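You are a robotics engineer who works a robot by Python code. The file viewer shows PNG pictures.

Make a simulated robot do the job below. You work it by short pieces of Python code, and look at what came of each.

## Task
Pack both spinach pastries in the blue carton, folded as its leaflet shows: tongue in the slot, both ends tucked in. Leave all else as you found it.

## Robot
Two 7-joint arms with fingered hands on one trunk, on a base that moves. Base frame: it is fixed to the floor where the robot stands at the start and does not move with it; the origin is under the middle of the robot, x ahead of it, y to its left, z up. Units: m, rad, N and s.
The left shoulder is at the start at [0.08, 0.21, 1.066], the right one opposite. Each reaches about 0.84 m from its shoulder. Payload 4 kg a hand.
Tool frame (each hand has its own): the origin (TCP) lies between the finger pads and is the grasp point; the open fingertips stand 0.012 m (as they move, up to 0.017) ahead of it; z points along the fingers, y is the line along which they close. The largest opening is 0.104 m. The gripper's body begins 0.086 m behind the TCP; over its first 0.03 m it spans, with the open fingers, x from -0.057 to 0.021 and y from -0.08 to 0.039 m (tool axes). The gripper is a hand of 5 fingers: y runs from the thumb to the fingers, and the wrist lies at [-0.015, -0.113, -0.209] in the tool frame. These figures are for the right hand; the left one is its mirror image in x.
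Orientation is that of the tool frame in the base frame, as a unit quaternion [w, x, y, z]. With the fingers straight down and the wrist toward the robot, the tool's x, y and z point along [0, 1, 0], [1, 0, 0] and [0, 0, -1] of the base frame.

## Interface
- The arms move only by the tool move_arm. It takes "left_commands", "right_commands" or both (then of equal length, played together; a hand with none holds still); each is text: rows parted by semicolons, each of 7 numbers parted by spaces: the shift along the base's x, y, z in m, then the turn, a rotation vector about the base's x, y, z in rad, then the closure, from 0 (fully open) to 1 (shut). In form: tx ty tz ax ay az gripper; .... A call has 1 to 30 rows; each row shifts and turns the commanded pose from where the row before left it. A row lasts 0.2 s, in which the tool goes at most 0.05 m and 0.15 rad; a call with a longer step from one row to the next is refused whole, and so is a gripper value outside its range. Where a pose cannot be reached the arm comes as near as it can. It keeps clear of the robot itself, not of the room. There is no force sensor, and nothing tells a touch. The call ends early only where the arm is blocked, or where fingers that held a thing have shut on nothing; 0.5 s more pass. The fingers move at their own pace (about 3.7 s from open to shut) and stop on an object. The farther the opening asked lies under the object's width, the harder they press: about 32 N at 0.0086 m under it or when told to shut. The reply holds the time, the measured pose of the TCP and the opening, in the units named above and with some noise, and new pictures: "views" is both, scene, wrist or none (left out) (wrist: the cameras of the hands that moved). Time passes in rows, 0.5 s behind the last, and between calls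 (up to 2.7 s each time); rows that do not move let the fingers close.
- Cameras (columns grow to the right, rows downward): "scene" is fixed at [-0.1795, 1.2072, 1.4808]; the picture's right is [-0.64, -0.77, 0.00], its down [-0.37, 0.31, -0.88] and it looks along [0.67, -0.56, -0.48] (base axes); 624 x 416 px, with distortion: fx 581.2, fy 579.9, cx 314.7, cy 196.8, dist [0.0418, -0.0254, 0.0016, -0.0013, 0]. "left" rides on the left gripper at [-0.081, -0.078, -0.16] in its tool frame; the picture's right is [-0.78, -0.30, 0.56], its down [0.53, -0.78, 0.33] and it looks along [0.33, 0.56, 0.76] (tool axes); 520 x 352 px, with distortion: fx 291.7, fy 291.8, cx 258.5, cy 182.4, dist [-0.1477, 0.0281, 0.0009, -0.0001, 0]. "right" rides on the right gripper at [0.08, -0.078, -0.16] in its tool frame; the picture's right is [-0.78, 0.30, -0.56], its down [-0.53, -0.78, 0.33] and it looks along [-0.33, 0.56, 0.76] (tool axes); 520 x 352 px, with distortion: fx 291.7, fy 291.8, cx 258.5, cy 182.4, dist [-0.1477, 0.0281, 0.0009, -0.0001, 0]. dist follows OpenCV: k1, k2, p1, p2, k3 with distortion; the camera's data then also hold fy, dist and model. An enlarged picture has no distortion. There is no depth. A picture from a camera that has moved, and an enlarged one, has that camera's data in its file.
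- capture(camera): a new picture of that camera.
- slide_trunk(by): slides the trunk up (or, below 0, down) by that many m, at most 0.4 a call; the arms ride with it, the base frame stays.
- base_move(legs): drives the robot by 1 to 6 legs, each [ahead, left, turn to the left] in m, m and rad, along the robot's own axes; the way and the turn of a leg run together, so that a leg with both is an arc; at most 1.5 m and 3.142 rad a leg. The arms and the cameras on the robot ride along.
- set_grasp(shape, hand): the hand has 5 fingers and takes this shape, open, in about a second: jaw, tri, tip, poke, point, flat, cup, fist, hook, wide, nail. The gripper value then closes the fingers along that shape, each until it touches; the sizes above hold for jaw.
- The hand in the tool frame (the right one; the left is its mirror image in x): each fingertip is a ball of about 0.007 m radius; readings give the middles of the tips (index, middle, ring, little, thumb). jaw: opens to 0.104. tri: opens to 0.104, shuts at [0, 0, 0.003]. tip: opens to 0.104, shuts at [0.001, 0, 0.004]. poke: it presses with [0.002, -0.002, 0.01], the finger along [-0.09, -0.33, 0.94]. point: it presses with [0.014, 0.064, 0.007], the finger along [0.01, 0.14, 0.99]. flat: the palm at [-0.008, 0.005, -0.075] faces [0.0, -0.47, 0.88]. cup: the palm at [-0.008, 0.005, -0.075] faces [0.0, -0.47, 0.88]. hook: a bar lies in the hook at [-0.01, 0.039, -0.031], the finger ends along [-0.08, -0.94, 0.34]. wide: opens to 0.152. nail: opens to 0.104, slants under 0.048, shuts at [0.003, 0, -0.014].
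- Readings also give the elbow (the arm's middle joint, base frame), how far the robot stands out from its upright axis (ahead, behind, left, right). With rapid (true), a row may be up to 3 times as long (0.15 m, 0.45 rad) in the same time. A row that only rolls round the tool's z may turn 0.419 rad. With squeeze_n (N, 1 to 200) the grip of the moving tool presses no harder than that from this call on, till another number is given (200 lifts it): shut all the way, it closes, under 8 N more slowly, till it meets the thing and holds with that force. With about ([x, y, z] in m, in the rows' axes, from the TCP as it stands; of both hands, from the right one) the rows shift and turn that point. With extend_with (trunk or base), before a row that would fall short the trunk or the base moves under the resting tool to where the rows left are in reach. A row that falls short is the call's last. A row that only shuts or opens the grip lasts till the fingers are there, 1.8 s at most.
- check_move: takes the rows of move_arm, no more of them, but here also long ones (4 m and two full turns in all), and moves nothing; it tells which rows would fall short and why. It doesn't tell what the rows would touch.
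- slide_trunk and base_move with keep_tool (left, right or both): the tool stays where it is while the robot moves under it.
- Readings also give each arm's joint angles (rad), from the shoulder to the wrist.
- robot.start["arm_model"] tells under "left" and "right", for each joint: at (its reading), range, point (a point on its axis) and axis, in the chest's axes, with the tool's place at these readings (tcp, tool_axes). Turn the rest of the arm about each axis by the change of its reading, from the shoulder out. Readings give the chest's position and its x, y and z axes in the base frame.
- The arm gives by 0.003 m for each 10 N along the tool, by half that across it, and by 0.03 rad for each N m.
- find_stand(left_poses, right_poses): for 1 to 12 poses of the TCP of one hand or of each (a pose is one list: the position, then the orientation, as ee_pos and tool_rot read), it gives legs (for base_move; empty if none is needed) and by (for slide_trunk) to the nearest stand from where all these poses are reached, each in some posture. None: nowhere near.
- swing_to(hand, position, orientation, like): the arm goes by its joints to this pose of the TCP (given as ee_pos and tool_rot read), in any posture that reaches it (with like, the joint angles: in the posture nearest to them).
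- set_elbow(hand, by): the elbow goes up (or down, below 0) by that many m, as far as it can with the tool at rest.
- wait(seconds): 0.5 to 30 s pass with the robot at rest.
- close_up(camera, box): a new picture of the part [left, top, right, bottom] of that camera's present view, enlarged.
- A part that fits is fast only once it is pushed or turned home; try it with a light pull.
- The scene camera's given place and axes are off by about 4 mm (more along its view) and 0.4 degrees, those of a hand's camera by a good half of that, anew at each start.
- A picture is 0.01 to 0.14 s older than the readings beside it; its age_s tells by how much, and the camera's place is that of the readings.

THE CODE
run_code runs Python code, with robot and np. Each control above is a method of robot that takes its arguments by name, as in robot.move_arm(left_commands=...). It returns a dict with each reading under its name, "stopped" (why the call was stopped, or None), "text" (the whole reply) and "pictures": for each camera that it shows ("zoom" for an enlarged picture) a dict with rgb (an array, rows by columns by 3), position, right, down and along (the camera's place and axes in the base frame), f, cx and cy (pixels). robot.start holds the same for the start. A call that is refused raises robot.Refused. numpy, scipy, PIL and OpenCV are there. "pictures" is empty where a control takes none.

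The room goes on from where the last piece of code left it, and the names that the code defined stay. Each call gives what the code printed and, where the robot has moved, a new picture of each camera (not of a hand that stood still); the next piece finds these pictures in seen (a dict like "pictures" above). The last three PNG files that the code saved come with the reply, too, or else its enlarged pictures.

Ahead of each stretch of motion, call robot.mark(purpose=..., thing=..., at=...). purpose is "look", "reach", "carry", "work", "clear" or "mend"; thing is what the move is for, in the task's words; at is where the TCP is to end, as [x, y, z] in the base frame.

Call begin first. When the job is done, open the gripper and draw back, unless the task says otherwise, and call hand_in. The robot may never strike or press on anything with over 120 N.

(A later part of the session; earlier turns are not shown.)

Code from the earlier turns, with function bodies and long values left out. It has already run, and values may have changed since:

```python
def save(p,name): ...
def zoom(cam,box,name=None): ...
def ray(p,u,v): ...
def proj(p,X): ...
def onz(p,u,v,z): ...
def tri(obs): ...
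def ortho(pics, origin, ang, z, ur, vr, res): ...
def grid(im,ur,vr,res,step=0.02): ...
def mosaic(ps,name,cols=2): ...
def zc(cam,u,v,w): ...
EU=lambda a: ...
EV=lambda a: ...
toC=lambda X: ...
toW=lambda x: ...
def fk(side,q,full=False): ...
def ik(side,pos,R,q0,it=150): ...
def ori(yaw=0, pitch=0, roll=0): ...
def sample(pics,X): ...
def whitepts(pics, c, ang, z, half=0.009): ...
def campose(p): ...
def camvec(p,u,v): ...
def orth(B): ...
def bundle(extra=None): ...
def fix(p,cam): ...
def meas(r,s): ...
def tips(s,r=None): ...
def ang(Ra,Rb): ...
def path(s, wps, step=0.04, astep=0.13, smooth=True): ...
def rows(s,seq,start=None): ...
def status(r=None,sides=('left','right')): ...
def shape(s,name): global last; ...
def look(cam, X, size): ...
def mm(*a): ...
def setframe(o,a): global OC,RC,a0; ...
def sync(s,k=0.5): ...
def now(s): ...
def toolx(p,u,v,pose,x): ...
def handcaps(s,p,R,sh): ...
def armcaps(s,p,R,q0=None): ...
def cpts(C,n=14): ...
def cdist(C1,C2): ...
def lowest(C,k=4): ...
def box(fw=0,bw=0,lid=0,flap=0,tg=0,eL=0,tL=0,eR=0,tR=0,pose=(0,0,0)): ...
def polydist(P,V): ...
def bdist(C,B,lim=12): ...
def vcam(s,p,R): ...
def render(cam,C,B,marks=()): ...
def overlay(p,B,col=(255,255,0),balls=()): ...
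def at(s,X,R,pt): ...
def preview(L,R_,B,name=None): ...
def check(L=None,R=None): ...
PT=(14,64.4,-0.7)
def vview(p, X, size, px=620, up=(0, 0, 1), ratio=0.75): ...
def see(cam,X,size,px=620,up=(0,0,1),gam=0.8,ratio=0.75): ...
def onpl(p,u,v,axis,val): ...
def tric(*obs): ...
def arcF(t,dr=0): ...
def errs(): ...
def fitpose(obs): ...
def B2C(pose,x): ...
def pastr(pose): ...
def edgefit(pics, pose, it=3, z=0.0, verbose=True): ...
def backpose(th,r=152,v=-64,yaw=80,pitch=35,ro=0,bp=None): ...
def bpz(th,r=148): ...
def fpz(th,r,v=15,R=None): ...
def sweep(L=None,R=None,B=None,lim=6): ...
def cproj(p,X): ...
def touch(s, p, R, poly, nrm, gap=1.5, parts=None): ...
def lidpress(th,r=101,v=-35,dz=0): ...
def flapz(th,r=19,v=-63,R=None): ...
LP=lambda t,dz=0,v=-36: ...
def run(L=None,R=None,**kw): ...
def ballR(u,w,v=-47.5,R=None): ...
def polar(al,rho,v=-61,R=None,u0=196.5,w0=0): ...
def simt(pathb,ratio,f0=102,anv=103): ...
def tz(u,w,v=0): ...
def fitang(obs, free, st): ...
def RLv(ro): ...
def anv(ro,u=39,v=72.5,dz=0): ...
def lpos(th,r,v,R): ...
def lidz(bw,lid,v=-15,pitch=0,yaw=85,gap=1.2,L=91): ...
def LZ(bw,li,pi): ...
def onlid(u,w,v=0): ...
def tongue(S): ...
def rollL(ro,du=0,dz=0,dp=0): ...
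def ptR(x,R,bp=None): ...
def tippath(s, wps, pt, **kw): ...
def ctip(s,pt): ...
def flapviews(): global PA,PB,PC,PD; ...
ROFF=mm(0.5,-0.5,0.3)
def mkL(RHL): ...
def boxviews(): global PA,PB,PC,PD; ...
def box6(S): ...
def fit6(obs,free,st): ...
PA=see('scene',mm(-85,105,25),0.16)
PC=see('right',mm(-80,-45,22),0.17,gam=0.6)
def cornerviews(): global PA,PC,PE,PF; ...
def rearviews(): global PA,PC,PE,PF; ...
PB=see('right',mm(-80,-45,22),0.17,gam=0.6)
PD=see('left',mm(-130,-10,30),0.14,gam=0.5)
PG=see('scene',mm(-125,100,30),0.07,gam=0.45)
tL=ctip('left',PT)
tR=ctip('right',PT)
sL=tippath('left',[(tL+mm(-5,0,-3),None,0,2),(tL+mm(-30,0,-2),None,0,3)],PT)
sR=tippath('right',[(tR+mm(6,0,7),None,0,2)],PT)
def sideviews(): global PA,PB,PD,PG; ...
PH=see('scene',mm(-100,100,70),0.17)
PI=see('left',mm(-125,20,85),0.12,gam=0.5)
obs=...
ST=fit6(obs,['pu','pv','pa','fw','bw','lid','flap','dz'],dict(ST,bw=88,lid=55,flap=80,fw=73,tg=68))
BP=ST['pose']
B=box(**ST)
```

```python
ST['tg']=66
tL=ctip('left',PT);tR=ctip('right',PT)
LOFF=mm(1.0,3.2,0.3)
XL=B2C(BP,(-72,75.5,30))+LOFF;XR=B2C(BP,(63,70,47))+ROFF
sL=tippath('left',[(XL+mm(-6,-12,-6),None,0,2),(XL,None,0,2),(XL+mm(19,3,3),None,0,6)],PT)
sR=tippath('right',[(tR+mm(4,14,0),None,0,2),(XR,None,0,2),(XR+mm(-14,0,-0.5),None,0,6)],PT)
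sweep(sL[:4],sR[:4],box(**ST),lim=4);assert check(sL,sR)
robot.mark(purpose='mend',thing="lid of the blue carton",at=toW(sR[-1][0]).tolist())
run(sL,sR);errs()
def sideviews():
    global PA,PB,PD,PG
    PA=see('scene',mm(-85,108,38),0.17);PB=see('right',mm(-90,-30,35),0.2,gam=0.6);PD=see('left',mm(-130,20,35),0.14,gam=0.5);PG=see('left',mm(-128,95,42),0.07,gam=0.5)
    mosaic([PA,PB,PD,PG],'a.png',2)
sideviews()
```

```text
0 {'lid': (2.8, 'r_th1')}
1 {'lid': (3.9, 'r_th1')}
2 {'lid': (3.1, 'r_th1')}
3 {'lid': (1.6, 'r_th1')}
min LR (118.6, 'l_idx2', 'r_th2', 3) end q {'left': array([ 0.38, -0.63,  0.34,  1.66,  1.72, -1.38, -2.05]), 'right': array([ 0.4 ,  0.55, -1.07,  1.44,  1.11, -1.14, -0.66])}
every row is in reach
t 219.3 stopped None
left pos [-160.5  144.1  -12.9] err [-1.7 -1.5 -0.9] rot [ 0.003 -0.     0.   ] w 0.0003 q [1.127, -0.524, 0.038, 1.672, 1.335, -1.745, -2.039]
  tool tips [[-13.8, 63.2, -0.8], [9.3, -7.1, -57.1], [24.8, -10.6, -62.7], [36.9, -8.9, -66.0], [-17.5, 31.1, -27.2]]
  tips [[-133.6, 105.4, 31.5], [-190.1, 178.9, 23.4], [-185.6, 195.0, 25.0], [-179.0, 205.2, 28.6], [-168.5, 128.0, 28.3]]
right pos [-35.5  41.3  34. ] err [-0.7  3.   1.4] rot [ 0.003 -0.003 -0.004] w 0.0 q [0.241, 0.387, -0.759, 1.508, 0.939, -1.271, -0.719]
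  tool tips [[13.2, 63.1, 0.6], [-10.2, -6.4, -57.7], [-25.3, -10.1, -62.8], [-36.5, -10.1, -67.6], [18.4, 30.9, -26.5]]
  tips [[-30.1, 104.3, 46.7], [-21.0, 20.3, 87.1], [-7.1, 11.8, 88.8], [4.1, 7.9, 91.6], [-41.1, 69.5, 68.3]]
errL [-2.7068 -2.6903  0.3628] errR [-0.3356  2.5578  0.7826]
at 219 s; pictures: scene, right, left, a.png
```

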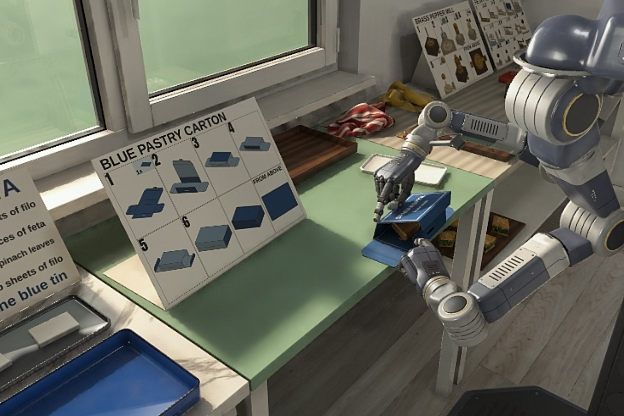

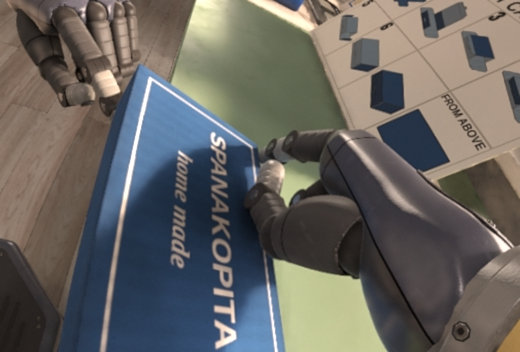

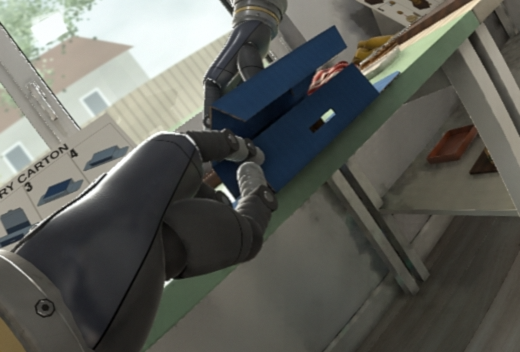

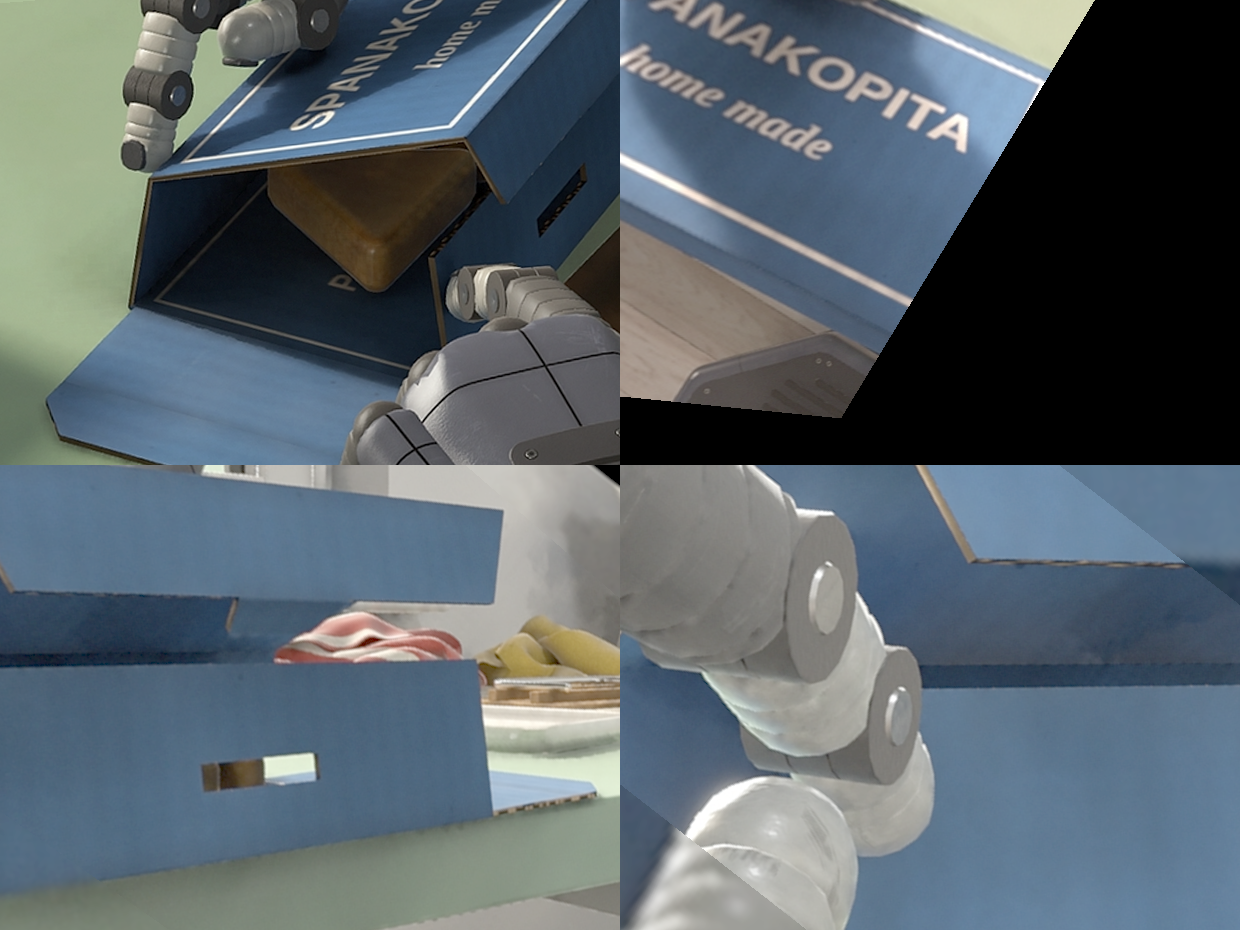

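```python
obs=[(PA,'bw',3,135,305),(PA,'bw',2,152,182),(PA,'lid',2,463,142),(PA,'flap',2,504,204),(PA,'fw',2,429,260),(PA,'tL',3,58,434),(PA,'tL',4,47,398),
(PD,'lid',1,499,516-465),(PD,'flap',1,490,604-465),(PD,'fw',0,490,811-465),(PD,'fw',1,473,661-465),(PD,'tR',1,596,792-465),(PD,'tg',3,232,598-465),(PD,'tg',2,227,626-465),(PG,'flap',2,966-620,562-465)]
ST=fit6(obs,['pu','pv','pa','fw','bw','lid','flap','tg','dz'],ST);BP=ST['pose'];ST.pop('dz');tongue(ST)
for d in (6,9,12,15):
    S=dict(ST,bw=ST['bw']+d*0.7,lid=ST['lid']+d*0.3);tongue(S);print(bdist(handcaps('left',*now('left'),'point'),box(**S)))
```

```text
{'pu': -74.5, 'pv': 31.8, 'pa': 3.9, 'fw': 98.8, 'bw': 99.2, 'lid': 59.5, 'flap': 95.4, 'tg': 73.1, 'dz': -0.2} res mm [-1.1, 0.4, -0.3, -1.6, 0.4, -0.5, 0.3, 0.2, 0.2, -1.6, 0.4, 1.2, -0.4, 0.9, 0.4, -1.0, 0.4, 0.1, -0.1, 0.9, -0.2, -1.2, 0.3, 1.3, 0.7, 0.2, -1.0, 0.4, -0.3, 0.2]
flap crease [-52.4 -79.7  81.7] tip along wall 50.2 inside by -8.3
flap crease [-59.  -79.7  71. ] tip along wall 39.5 inside by -10.0
{'fw': (2.8, 'l_idx2'), 'flap': (7.6, 'l_idx2')}
flap crease [-61.8 -79.7  65.4] tip along wall 34.1 inside by -10.5
{'fw': (2.8, 'l_idx2'), 'flap': (5.6, 'l_idx2')}
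flap crease [-64.4 -79.7  59.7] tip along wall 28.7 inside by -10.7
{'fw': (2.8, 'l_idx2'), 'lid': (7.3, 'l_idx1'), 'flap': (3.8, 'l_idx2')}
flap crease [-66.7 -79.7  53.9] tip along wall 23.3 inside by -10.7
{'fw': (2.8, 'l_idx2'), 'lid': (2.6, 'l_idx1'), 'flap': (1.6, 'l_idx1')}
at 219 s; pictures: none, as the robot has not moved
```

```python
tL=ctip('left',PT);tR=ctip('right',PT)
sR=tippath('right',[(tR+mm(-9,-1.5,0.5),None,0,4)],PT)
run(None,sR);errs();sideviews()
```

```text
t 221.2 stopped None
right pos [-44.5  36.6  31. ] err [-0.7 -0.2 -2.1] rot [ 0.005 -0.004  0.   ] w 0.096 q [0.262, 0.351, -0.763, 1.541, 0.922, -1.283, -0.728]
  tool tips [[14.1, 61.8, 0.5], [-10.2, -6.4, -57.7], [-25.3, -10.1, -62.8], [-36.5, -10.1, -67.6], [18.4, 30.9, -26.5]]
  tips [[-40.4, 98.5, 43.9], [-29.8, 15.5, 84.1], [-15.9, 7.0, 85.8], [-4.7, 3.1, 88.5], [-50.1, 64.6, 65.3]]
errL [-2.9421 -2.6762  0.4667] errR [-1.3466  0.223  -1.4473]
at 221 s; pictures: scene, right, a.png
```

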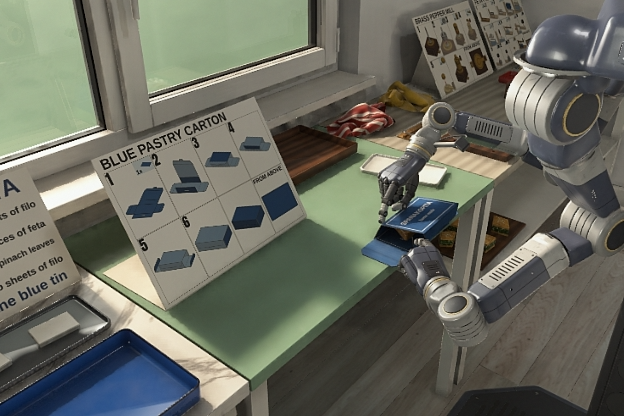

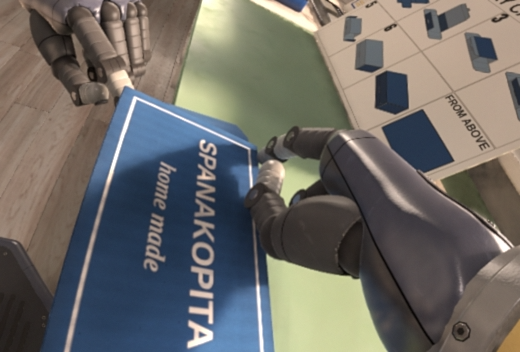

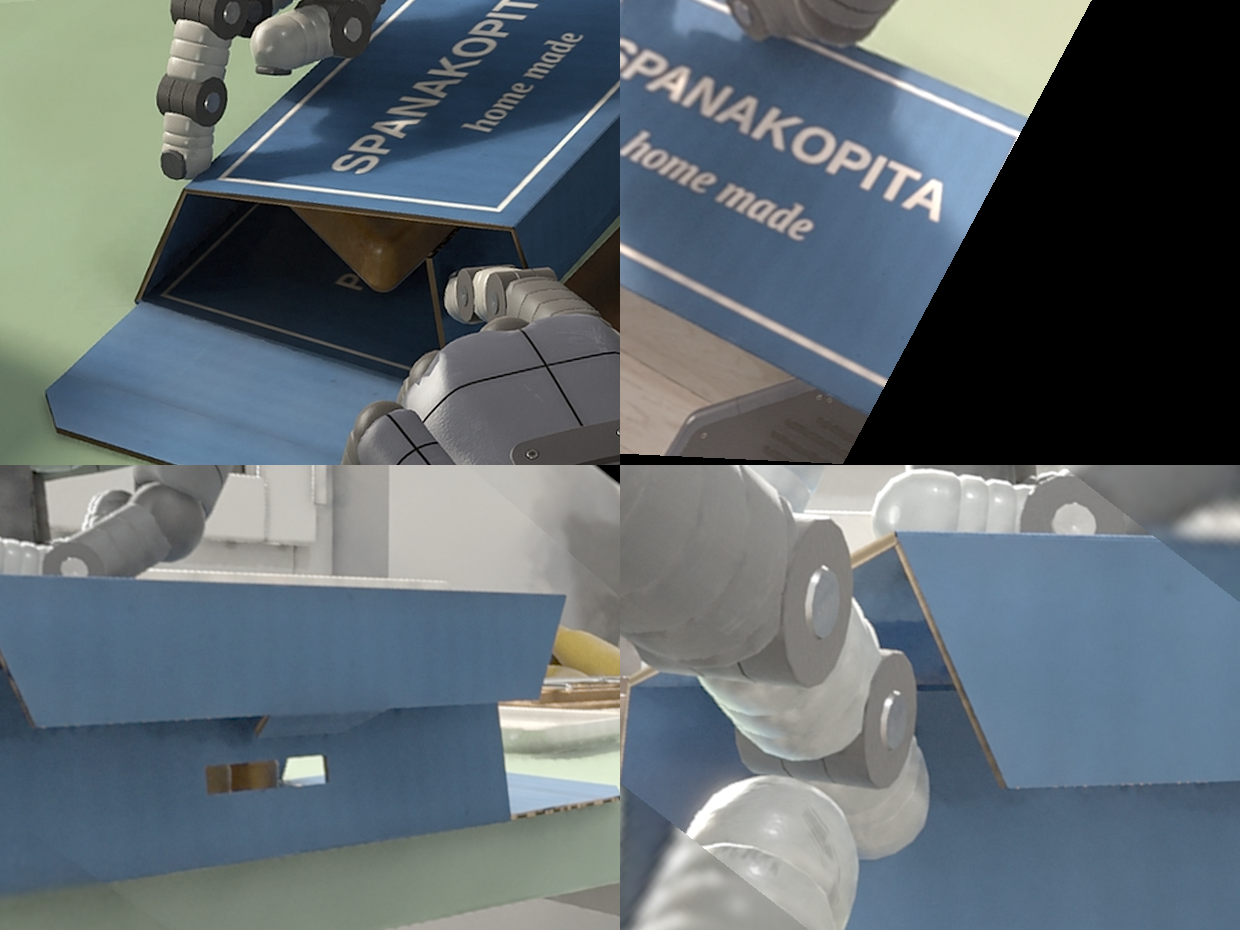

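```python
obs=[(PA,'bw',3,142,300),(PA,'bw',2,187,193),(PA,'lid',2,512,232),(PA,'fw',2,427,260),(PA,'tL',3,55,427),(PA,'tL',4,46,390),
(PD,'lid',1,561,601-465),(PD,'flap',1,538,700-465),(PD,'fw',0,508,816-465),(PD,'tR',1,617,798-465),(PD,'tg',3,265,716-465),(PD,'tg',2,256,730-465),(PG,'flap',2,998-620,788-465),(PG,'lid',2,894-620,545-465)]
ST=fit6(obs,['pu','pv','pa','fw','bw','lid','flap','tg','dz'],ST);BP=ST['pose'];ST.pop('dz');tongue(ST)
tL=ctip('left',PT);tR=ctip('right',PT)
sR=tippath('right',[(tR+mm(-4,-1,5.5),None,0,1),(tR+mm(-22,-20,6.8),None,0,1),(B2C(BP,(-8,20,56))+ROFF,None,0,3)],PT)
sL=tippath('left',[(tL,None,0,4),(tL+mm(-12,0.5,-1),None,0,3),(tL+mm(-29,3,-3),None,0,2),(B2C(BP,(-85,36,24))+LOFF,None,0,2)],PT)
sweep(sL,sR,box(**dict(ST,fw=80)),lim=3)
assert check(sL,sR)
run(sL,sR);errs()
def flapviews():
    global PA,PB,PC,PD
    PA=see('scene',mm(-85,108,28),0.16);PB=see('left',B2C(BP,(-58,0,24)),0.06,gam=0.5);PC=see('left',B2C(BP,(-58,-60,26)),0.11,gam=0.5);PD=see('right',mm(-85,-48,28),0.16,gam=0.6)
    mosaic([PA,PB,PC,PD],'a.png',2)
flapviews()
```

```text
{'pu': -77.2, 'pv': 30.0, 'pa': 1.7, 'fw': 99.4, 'bw': 112.3, 'lid': 58.3, 'flap': 96.3, 'tg': 74.1, 'dz': -0.3} res mm [-1.5, 0.1, 0.2, -1.2, 0.6, -0.7, 0.2, -1.5, 0.4, 1.0, -0.2, 0.9, 0.7, -0.8, -0.4, 0.2, -0.5, 0.5, 0.6, 0.4, 0.8, 0.3, -0.7, 0.2, 0.3, 0.8, -0.8, -0.1]
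flap crease [-67.9 -79.7  58.7] tip along wall 27.4 inside by -13.9
0 {'fw': (-5.7, 'l_idx2')}
1 {'fw': (-5.7, 'l_idx2')} {'lid': (2.2, 'r_idx2')}
2 {'fw': (-5.7, 'l_idx2')} {'lid': (1.2, 'r_idx2')}
3 {'fw': (-5.7, 'l_idx2')} {'lid': (0.4, 'r_idx2')}
4 {'fw': (-6.9, 'l_idx2')} {'lid': (0.2, 'r_idx2')}
5 {'fw': (-4.5, 'l_idx2')} {'lid': (0.2, 'r_idx2')}
6 {'fw': (1.1, 'l_idx2')} {'lid': (0.2, 'r_idx2')}
7 {'lid': (0.2, 'r_idx2')}
8 {'lid': (0.2, 'r_idx2')}
9 {'lid': (0.2, 'r_idx2')}
10 {'lid': (0.2, 'r_idx2')}
min LR (59.4, 'l_idx2', 'r_idx2', 2) end q {'left': array([ 0.47, -0.71,  0.21,  1.68,  1.7 , -1.34, -2.14]), 'right': array([ 0.94,  0.39, -1.44,  1.76,  1.04, -1.26, -0.67])}
every row is in reach
t 223.9 stopped None
left pos [-192.   103.6  -20.5] err [-2.2 -2.3  0.5] rot [0.004 0.001 0.002] w 0.0003 q [1.136, -0.663, 0.075, 1.684, 1.319, -1.752, -2.175]
  tool tips [[-13.6, 63.0, 0.4], [9.3, -7.1, -57.1], [24.8, -10.6, -62.7], [36.9, -8.9, -66.0], [-17.5, 31.1, -27.2]]
  tips [[-164.3, 64.7, 22.8], [-221.6, 138.3, 15.9], [-217.1, 154.5, 17.5], [-210.6, 164.7, 21.1], [-200.0, 87.5, 20.6]]
right pos [-91.5 -15.7  42.1] err [-1.1 -0.8 -0. ] rot [ 0.006 -0.002  0.002] w 0.096 q [0.449, 0.127, -0.719, 1.777, 0.846, -1.492, -0.848]
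  tool tips [[12.8, 59.8, 1.3], [-10.2, -6.4, -57.7], [-25.3, -10.1, -62.8], [-36.5, -10.1, -67.6], [18.4, 30.9, -26.5]]
  tips [[-87.0, 44.2, 53.7], [-76.7, -36.8, 95.1], [-62.8, -45.2, 96.8], [-51.6, -49.1, 99.5], [-97.2, 12.3, 76.5]]
errL [-2.4821 -4.305   0.683 ] errR [-1.7265 -0.2656 -0.153 ]
at 224 s; pictures: scene, right, left, a.png
```

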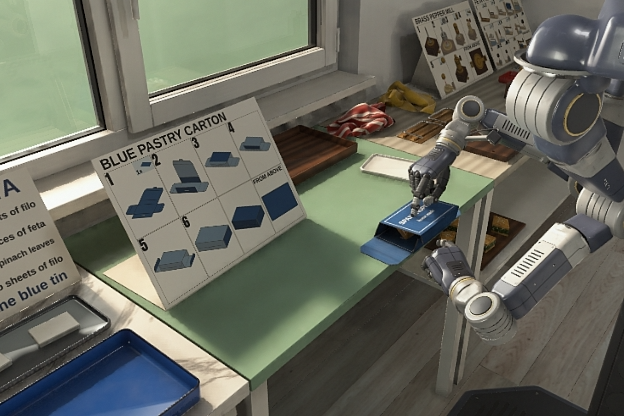

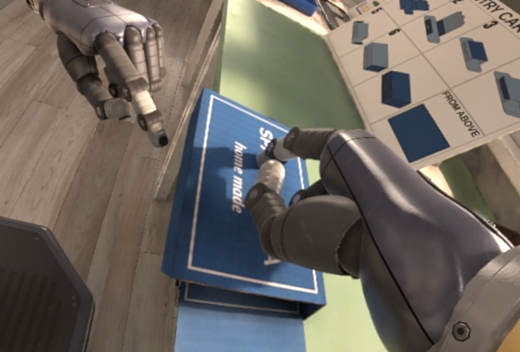

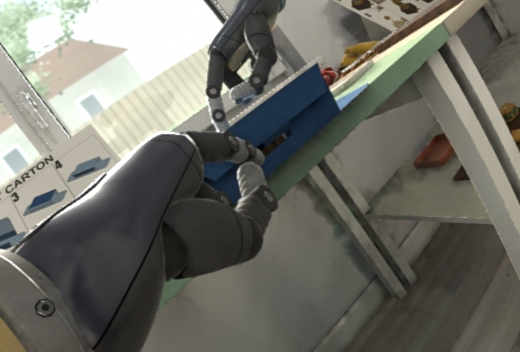

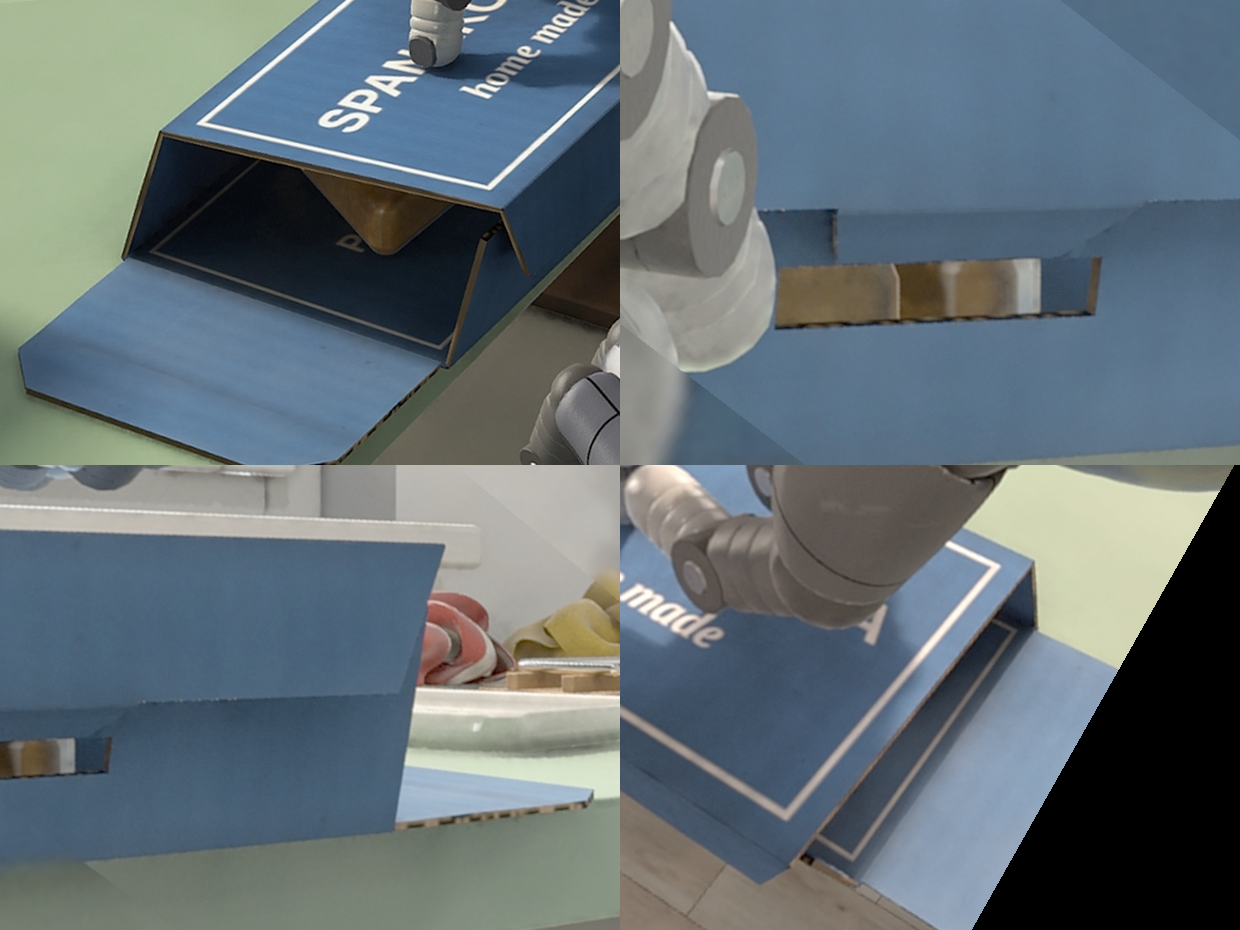

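```python
obs=[(PA,'bw',3,128,257),(PA,'bw',2,165,136),(PA,'lid',2,499,213),(PA,'flap',2,526,275),(PA,'fw',2,479,240),(PA,'fw',3,444,363),(PA,'tL',3,25,388),(PA,'tL',4,18,349),
(PB,'tg',3,832-620,210),(PB,'tg',0,1146-620,200),(PB,'tg',2,833-620,250),(PC,'lid',1,441,553-465),(PC,'fw',0,394,825-465),(PC,'tR',1,588,801-465),(PD,'bw',1,1028-620,563-465),(PD,'bw',0,1035-620,628-465),(PD,'lid',1,797-620,862-465),(PD,'fw',0,860-620,884-465)]
ST=fit6(obs,['pu','pv','pa','fw','bw','lid','flap','tg','dz'],ST);BP=ST['pose'];ST.pop('dz');tongue(ST)
for d in (1,2,3,4): tongue(dict(ST,lid=ST['lid']+d))
```

```text
{'pu': -77.4, 'pv': 25.8, 'pa': -1.4, 'fw': 77.3, 'bw': 107.0, 'lid': 68.0, 'flap': 89.6, 'tg': 73.6, 'dz': -0.1} res mm [-0.6, -0.5, -0.0, -1.8, 1.0, -1.2, 1.6, 0.0, 0.7, -1.3, 0.6, 0.2, 0.4, 0.5, 0.2, 0.3, -0.7, 0.5, -1.5, 0.7, -1.1, 0.2, -0.3, -0.6, -1.3, 1.0, -1.0, 2.3, 2.0, -0.2, 1.0, -0.2, -1.5, 0.8, -0.3, -0.2]
flap crease [-64.9 -79.7  52.4] tip along wall 23.6 inside by -2.3
flap crease [-65.1 -79.7  50.6] tip along wall 22.0 inside by -2.3
flap crease [-65.2 -79.7  48.9] tip along wall 20.3 inside by -2.3
flap crease [-65.2 -79.7  47.1] tip along wall 18.6 inside by -2.2
flap crease [-65.3 -79.7  45.3] tip along wall 17.0 inside by -2.1
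at 224 s; pictures: none, as the robot has not moved
```

```python
tR=ctip('right',PT)
sR=tippath('right',[(tR+mm(0,0,-2.4),None,0,3)],PT)
sL=tippath('left',[(B2C(BP,(-80,35,15))+LOFF,None,0,1),(B2C(BP,(-69.5,34,14))+LOFF,None,0,2)],PT)
robot.mark(purpose='mend',thing="tongue of the blue carton",at=toW(sL[-1][0]).tolist())
run(sL,sR);errs();flapviews()
```

```text
t 224.9 stopped None
left pos [-174.7  101.4  -30.8] err [-2.2 -2.6  0.2] rot [ 0.002  0.003 -0.001] w 0.0003 q [1.141, -0.634, 0.01, 1.642, 1.311, -1.693, -2.171]
  tool tips [[-13.6, 63.0, 0.4], [9.3, -7.1, -57.1], [24.8, -10.6, -62.7], [36.9, -8.9, -66.0], [-17.5, 31.1, -27.2]]
  tips [[-147.1, 62.5, 12.6], [-204.1, 136.2, 5.5], [-199.6, 152.4, 7.1], [-193.0, 162.6, 10.7], [-182.6, 85.4, 10.4]]
right pos [-91.6 -15.3  40.9] err [-1.2 -0.4  1.2] rot [ 0.006 -0.002  0.002] w 0.0 q [0.449, 0.126, -0.719, 1.772, 0.845, -1.489, -0.853]
  tool tips [[14.0, 64.2, 0.5], [-10.2, -6.4, -57.7], [-25.3, -10.1, -62.8], [-36.5, -10.1, -67.6], [18.4, 30.9, -26.5]]
  tips [[-86.9, 48.9, 54.2], [-76.9, -36.4, 93.9], [-62.9, -44.8, 95.6], [-51.7, -48.7, 98.3], [-97.3, 12.7, 75.3]]
errL [-0.2859 -4.9784 -0.0709] errR [-1.6663  0.2165 -0.5844]
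at 225 s; pictures: scene, right, left, a.png
```

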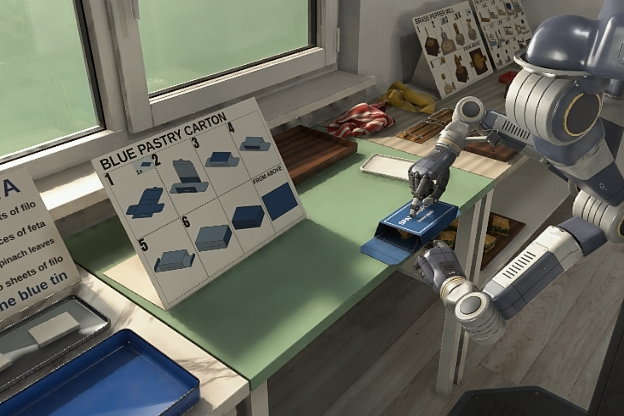

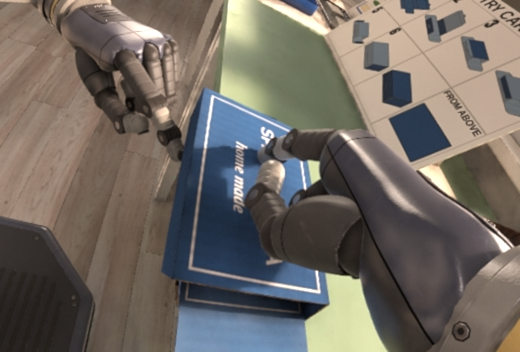

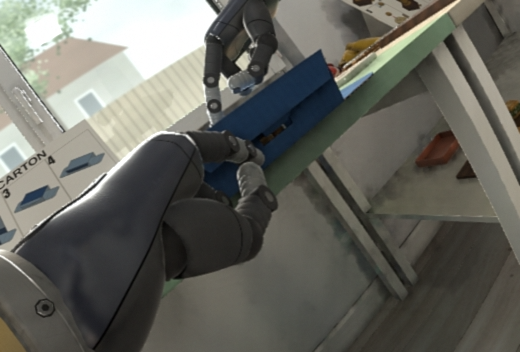

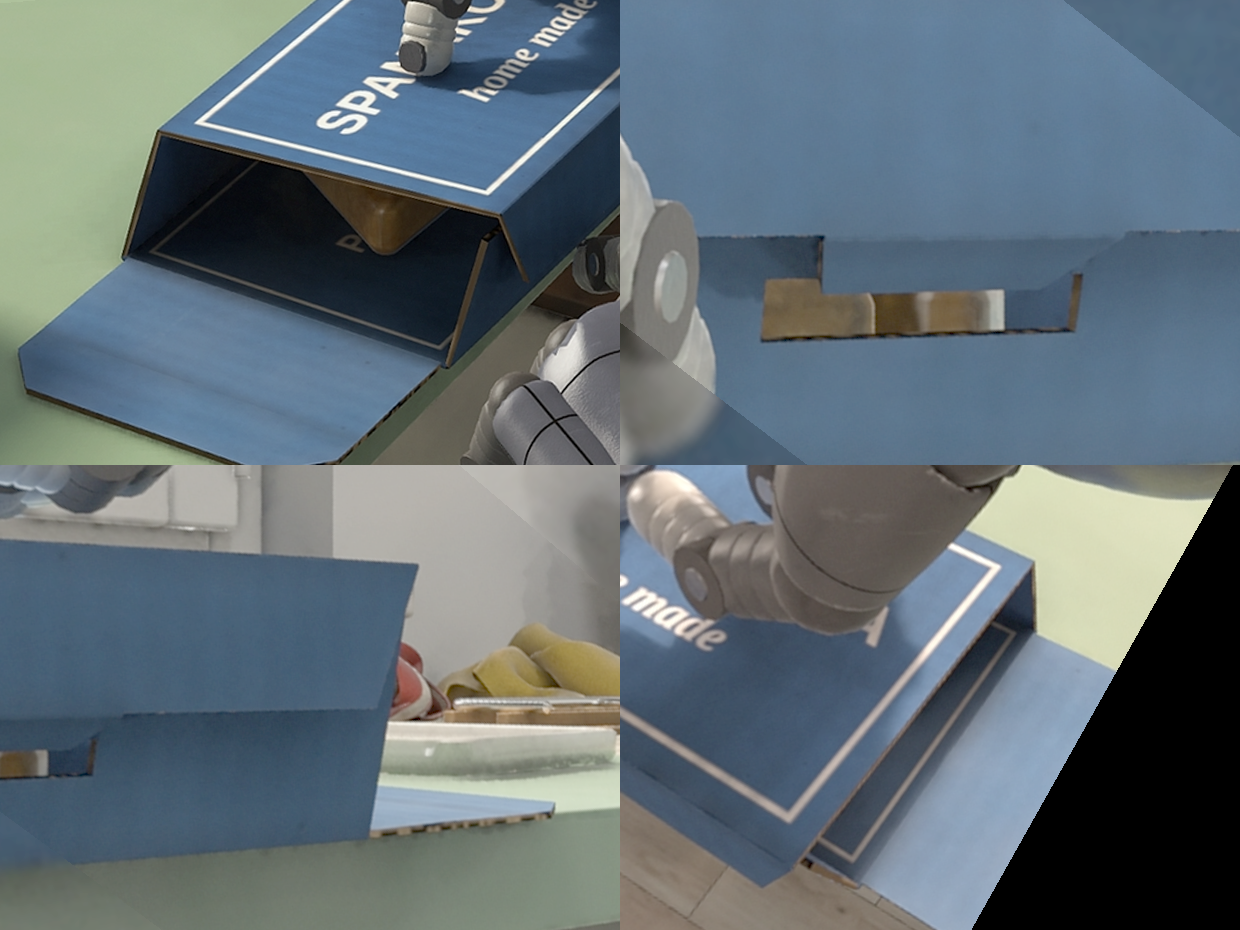

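```python
tR=ctip('right',PT);tL=ctip('left',PT)
sR=tippath('right',[(tR+mm(0,0,-1.5),None,0,2)],PT)
sL=tippath('left',[(tL+mm(0.8,0,4.0),None,0,2)],PT)
run(sL,sR);errs();flapviews()
```

```text
t 225.7 stopped None
left pos [-172.   101.8  -26.7] err [-0.3 -2.2  0.3] rot [ 0.002  0.003 -0.001] w 0.0962 q [1.141, -0.637, 0.009, 1.658, 1.311, -1.693, -2.159]
  tool tips [[-13.6, 63.0, 0.4], [9.3, -7.1, -57.1], [24.8, -10.6, -62.7], [36.9, -8.9, -66.0], [-17.5, 31.1, -27.2]]
  tips [[-144.3, 62.9, 16.7], [-201.4, 136.6, 9.6], [-196.9, 152.8, 11.2], [-190.3, 163.0, 14.8], [-179.9, 85.8, 14.5]]
right pos [-91.2 -13.8  38.1] err [-0.8  1.1 -0.1] rot [ 0.006 -0.002  0.002] w 0.0961 q [0.45, 0.12, -0.719, 1.766, 0.845, -1.484, -0.86]
  tool tips [[14.5, 65.1, -1.7], [-10.2, -6.4, -57.7], [-25.3, -10.1, -62.8], [-36.5, -10.1, -67.6], [18.4, 30.9, -26.5]]
  tips [[-86.5, 50.9, 53.8], [-76.5, -34.9, 91.1], [-62.6, -43.3, 92.8], [-51.3, -47.2, 95.5], [-96.9, 14.2, 72.5]]
errL [-1.9596 -3.4556  0.7899] errR [-1.3609  1.0013 -0.4932]
at 226 s; pictures: scene, right, left, a.png
```

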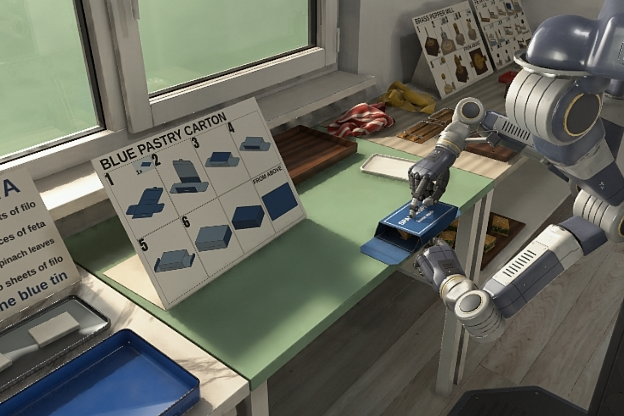

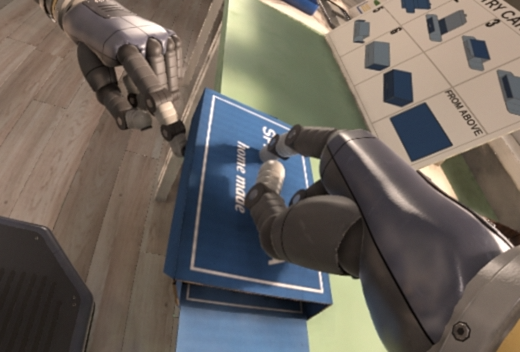

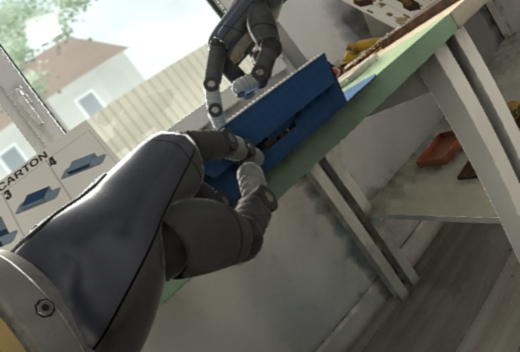

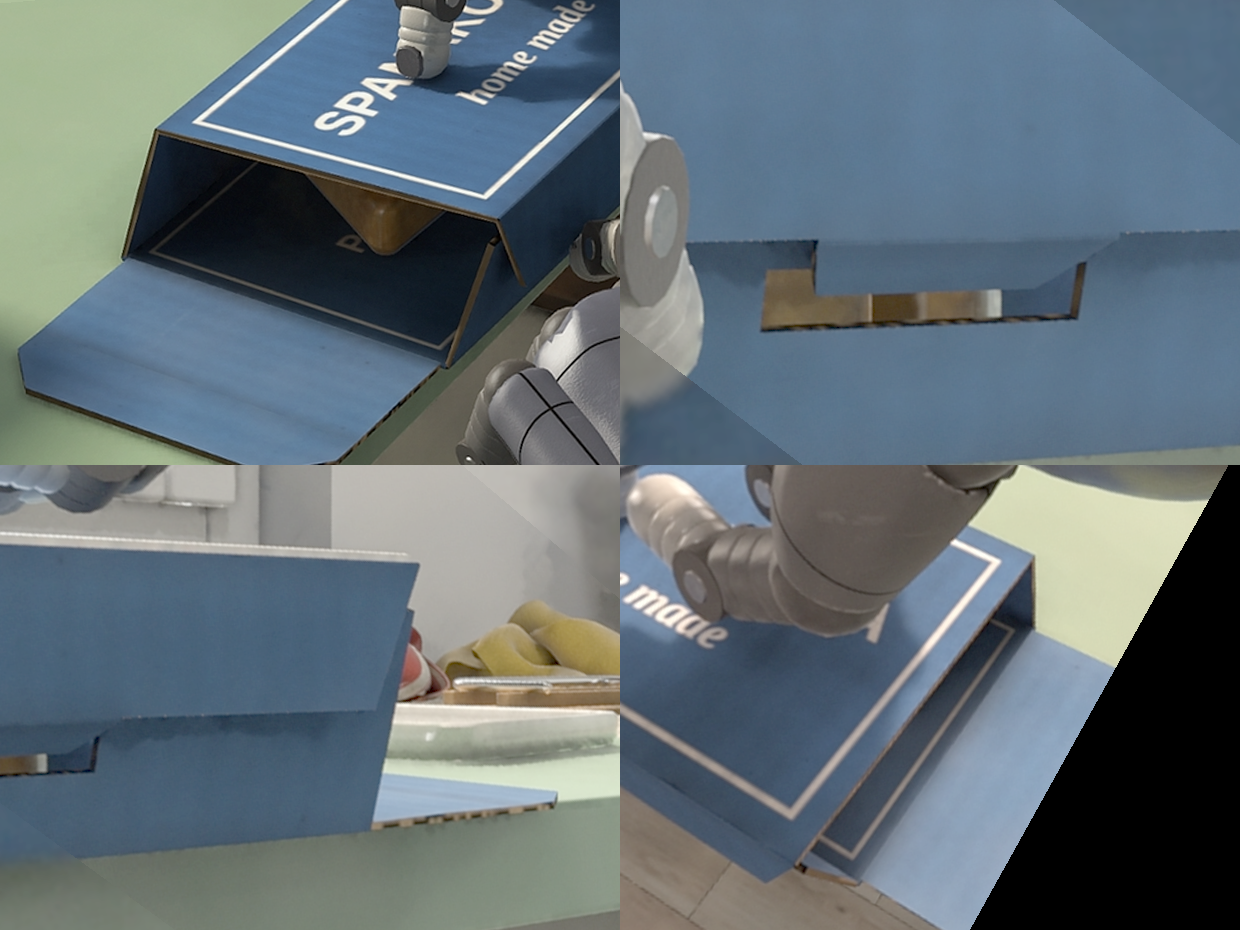

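```python
tL=ctip('left',PT);tR=ctip('right',PT)
sL=tippath('left',[(tL+mm(0.5,0,2.3),None,0,2),(tL+mm(3.3,0,2.5),None,0,3)],PT)
sR=tippath('right',[(tR+mm(-0.5,0,-2.8),None,0,2),(tR+mm(-0.5,0,-3.2),None,0,3)],PT)
run(sL,sR);errs();flapviews()
```

```text
t 227.3 stopped None
left pos [-169.6  101.8  -25.1] err [-1.1 -2.1 -0.6] rot [ 0.005  0.002 -0.001] w 0.0962 q [1.141, -0.639, -0.003, 1.669, 1.309, -1.682, -2.149]
  tool tips [[-14.0, 61.7, 0.8], [9.3, -7.1, -57.1], [24.8, -10.6, -62.7], [36.9, -8.9, -66.0], [-17.5, 31.1, -27.2]]
  tips [[-142.7, 62.9, 17.0], [-199.0, 136.6, 11.3], [-194.5, 152.7, 13.0], [-187.9, 162.9, 16.6], [-177.5, 85.7, 16.1]]
right pos [-92.6 -14.2  35.8] err [-1.7  0.7  0.8] rot [ 0.013 -0.004 -0.002] w 0.0 q [0.454, 0.11, -0.714, 1.765, 0.846, -1.48, -0.873]
  tool tips [[14.5, 65.1, -1.7], [-10.2, -6.4, -57.7], [-25.3, -10.1, -62.8], [-36.5, -10.1, -67.6], [18.4, 30.9, -26.5]]
  tips [[-87.6, 50.4, 52.0], [-78.1, -35.8, 88.7], [-64.2, -44.2, 90.3], [-52.9, -48.2, 93.0], [-98.2, 13.6, 70.4]]
errL [-0.5722 -3.9116  1.5475] errR [-0.5647  1.1875  2.3798]
at 227 s; pictures: scene, right, left, a.png
```

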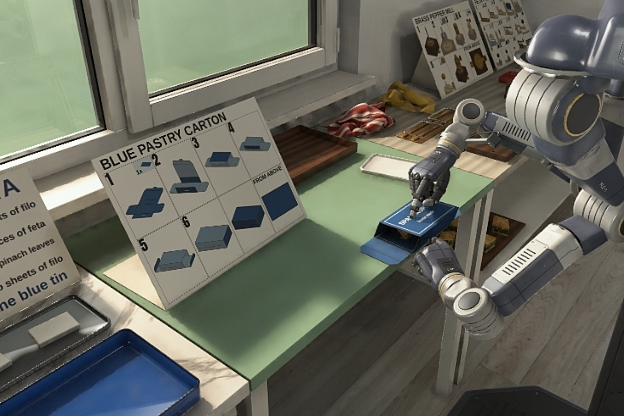

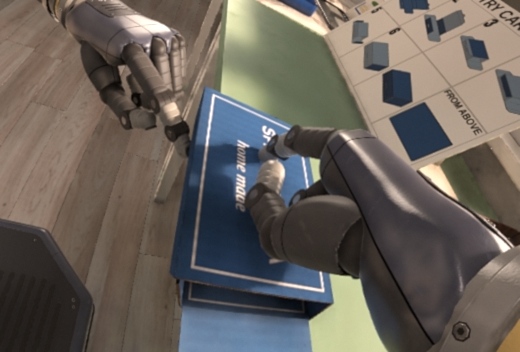

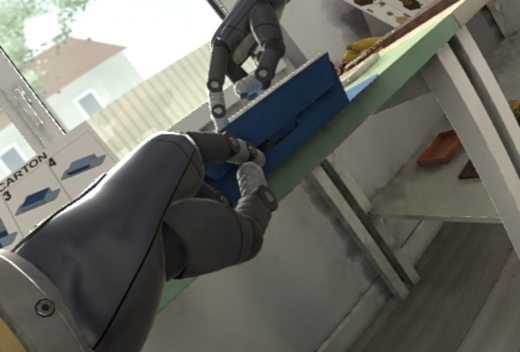

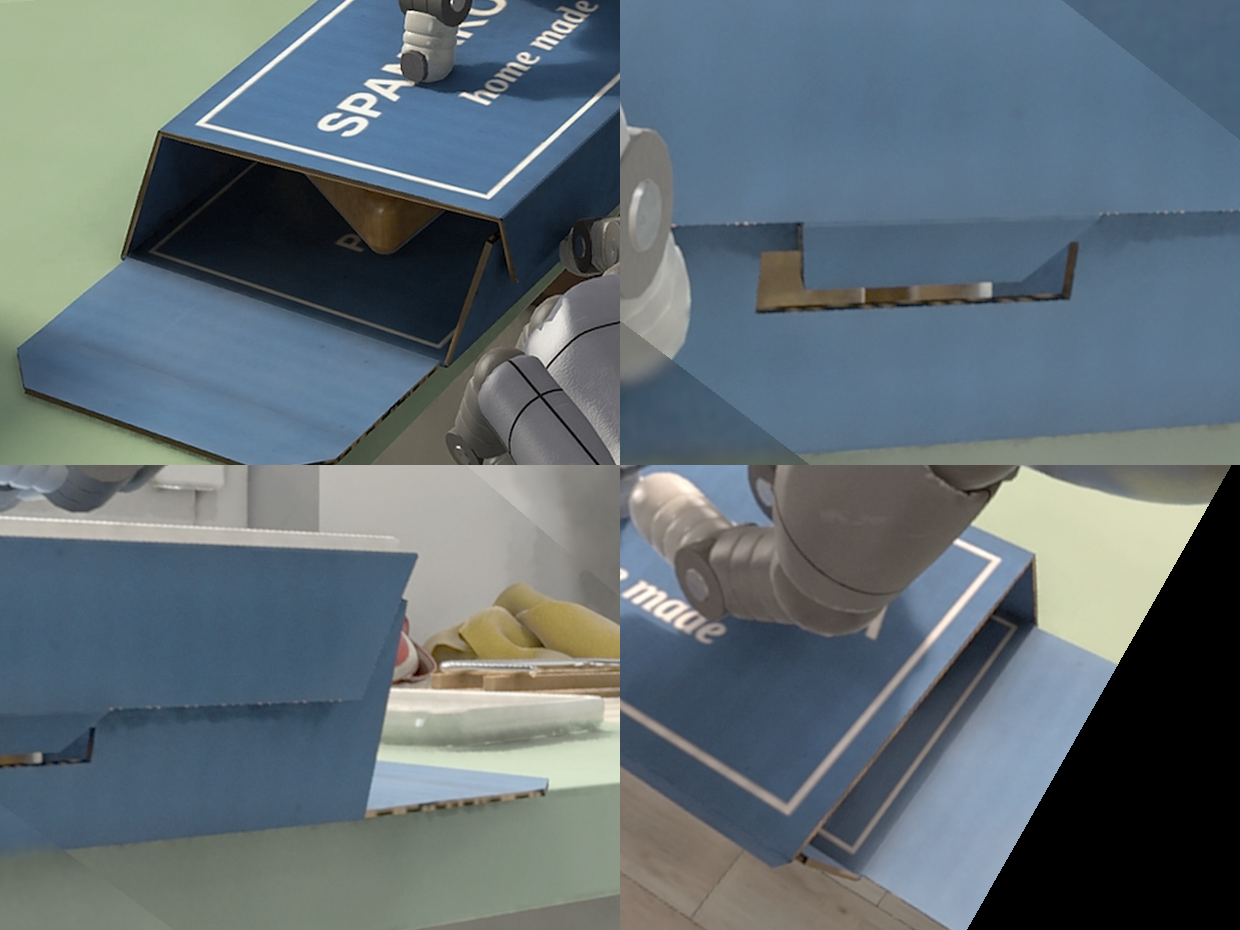

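```python
tL=ctip('left',PT);tR=ctip('right',PT)
sL=tippath('left',[(tL+mm(2.0,0,-5),None,0,3),(tL+mm(2.6,0,-9.5),None,0,2)],PT)
sR=tippath('right',[(tR+mm(0.5,0,-2.3),None,0,3),(tR+mm(1,0,-3.3),None,0,2)],PT)
run(sL,sR);errs();flapviews()
```

```text
t 229.0 stopped None
left pos [-166.3  102.5  -33.6] err [-0.4 -1.4  0.4] rot [ 0.003  0.001 -0.003] w 0.0003 q [1.14, -0.62, -0.016, 1.63, 1.307, -1.667, -2.164]
  tool tips [[-13.5, 64.1, -1.3], [9.3, -7.1, -57.1], [24.8, -10.6, -62.7], [36.9, -8.9, -66.0], [-17.5, 31.1, -27.2]]
  tips [[-139.0, 63.8, 11.7], [-195.7, 137.4, 2.7], [-191.2, 153.5, 4.4], [-184.5, 163.7, 7.9], [-174.3, 86.5, 7.6]]
right pos [-92.8 -13.8  34.4] err [-2.9  1.1  2.7] rot [ 0.014 -0.002 -0.   ] w 0.0961 q [0.454, 0.11, -0.716, 1.759, 0.848, -1.475, -0.878]
  tool tips [[13.4, 61.9, 0.4], [-10.2, -6.4, -57.7], [-25.3, -10.1, -62.8], [-36.5, -10.1, -67.6], [18.4, 30.9, -26.5]]
  tips [[-88.0, 47.9, 47.8], [-78.1, -35.4, 87.3], [-64.1, -43.9, 88.9], [-52.9, -47.8, 91.6], [-98.4, 13.9, 69.0]]
errL [-2.3768 -2.8636 -0.8633] errR [-2.706   1.605   2.7528]
at 229 s; pictures: scene, right, left, a.png
```

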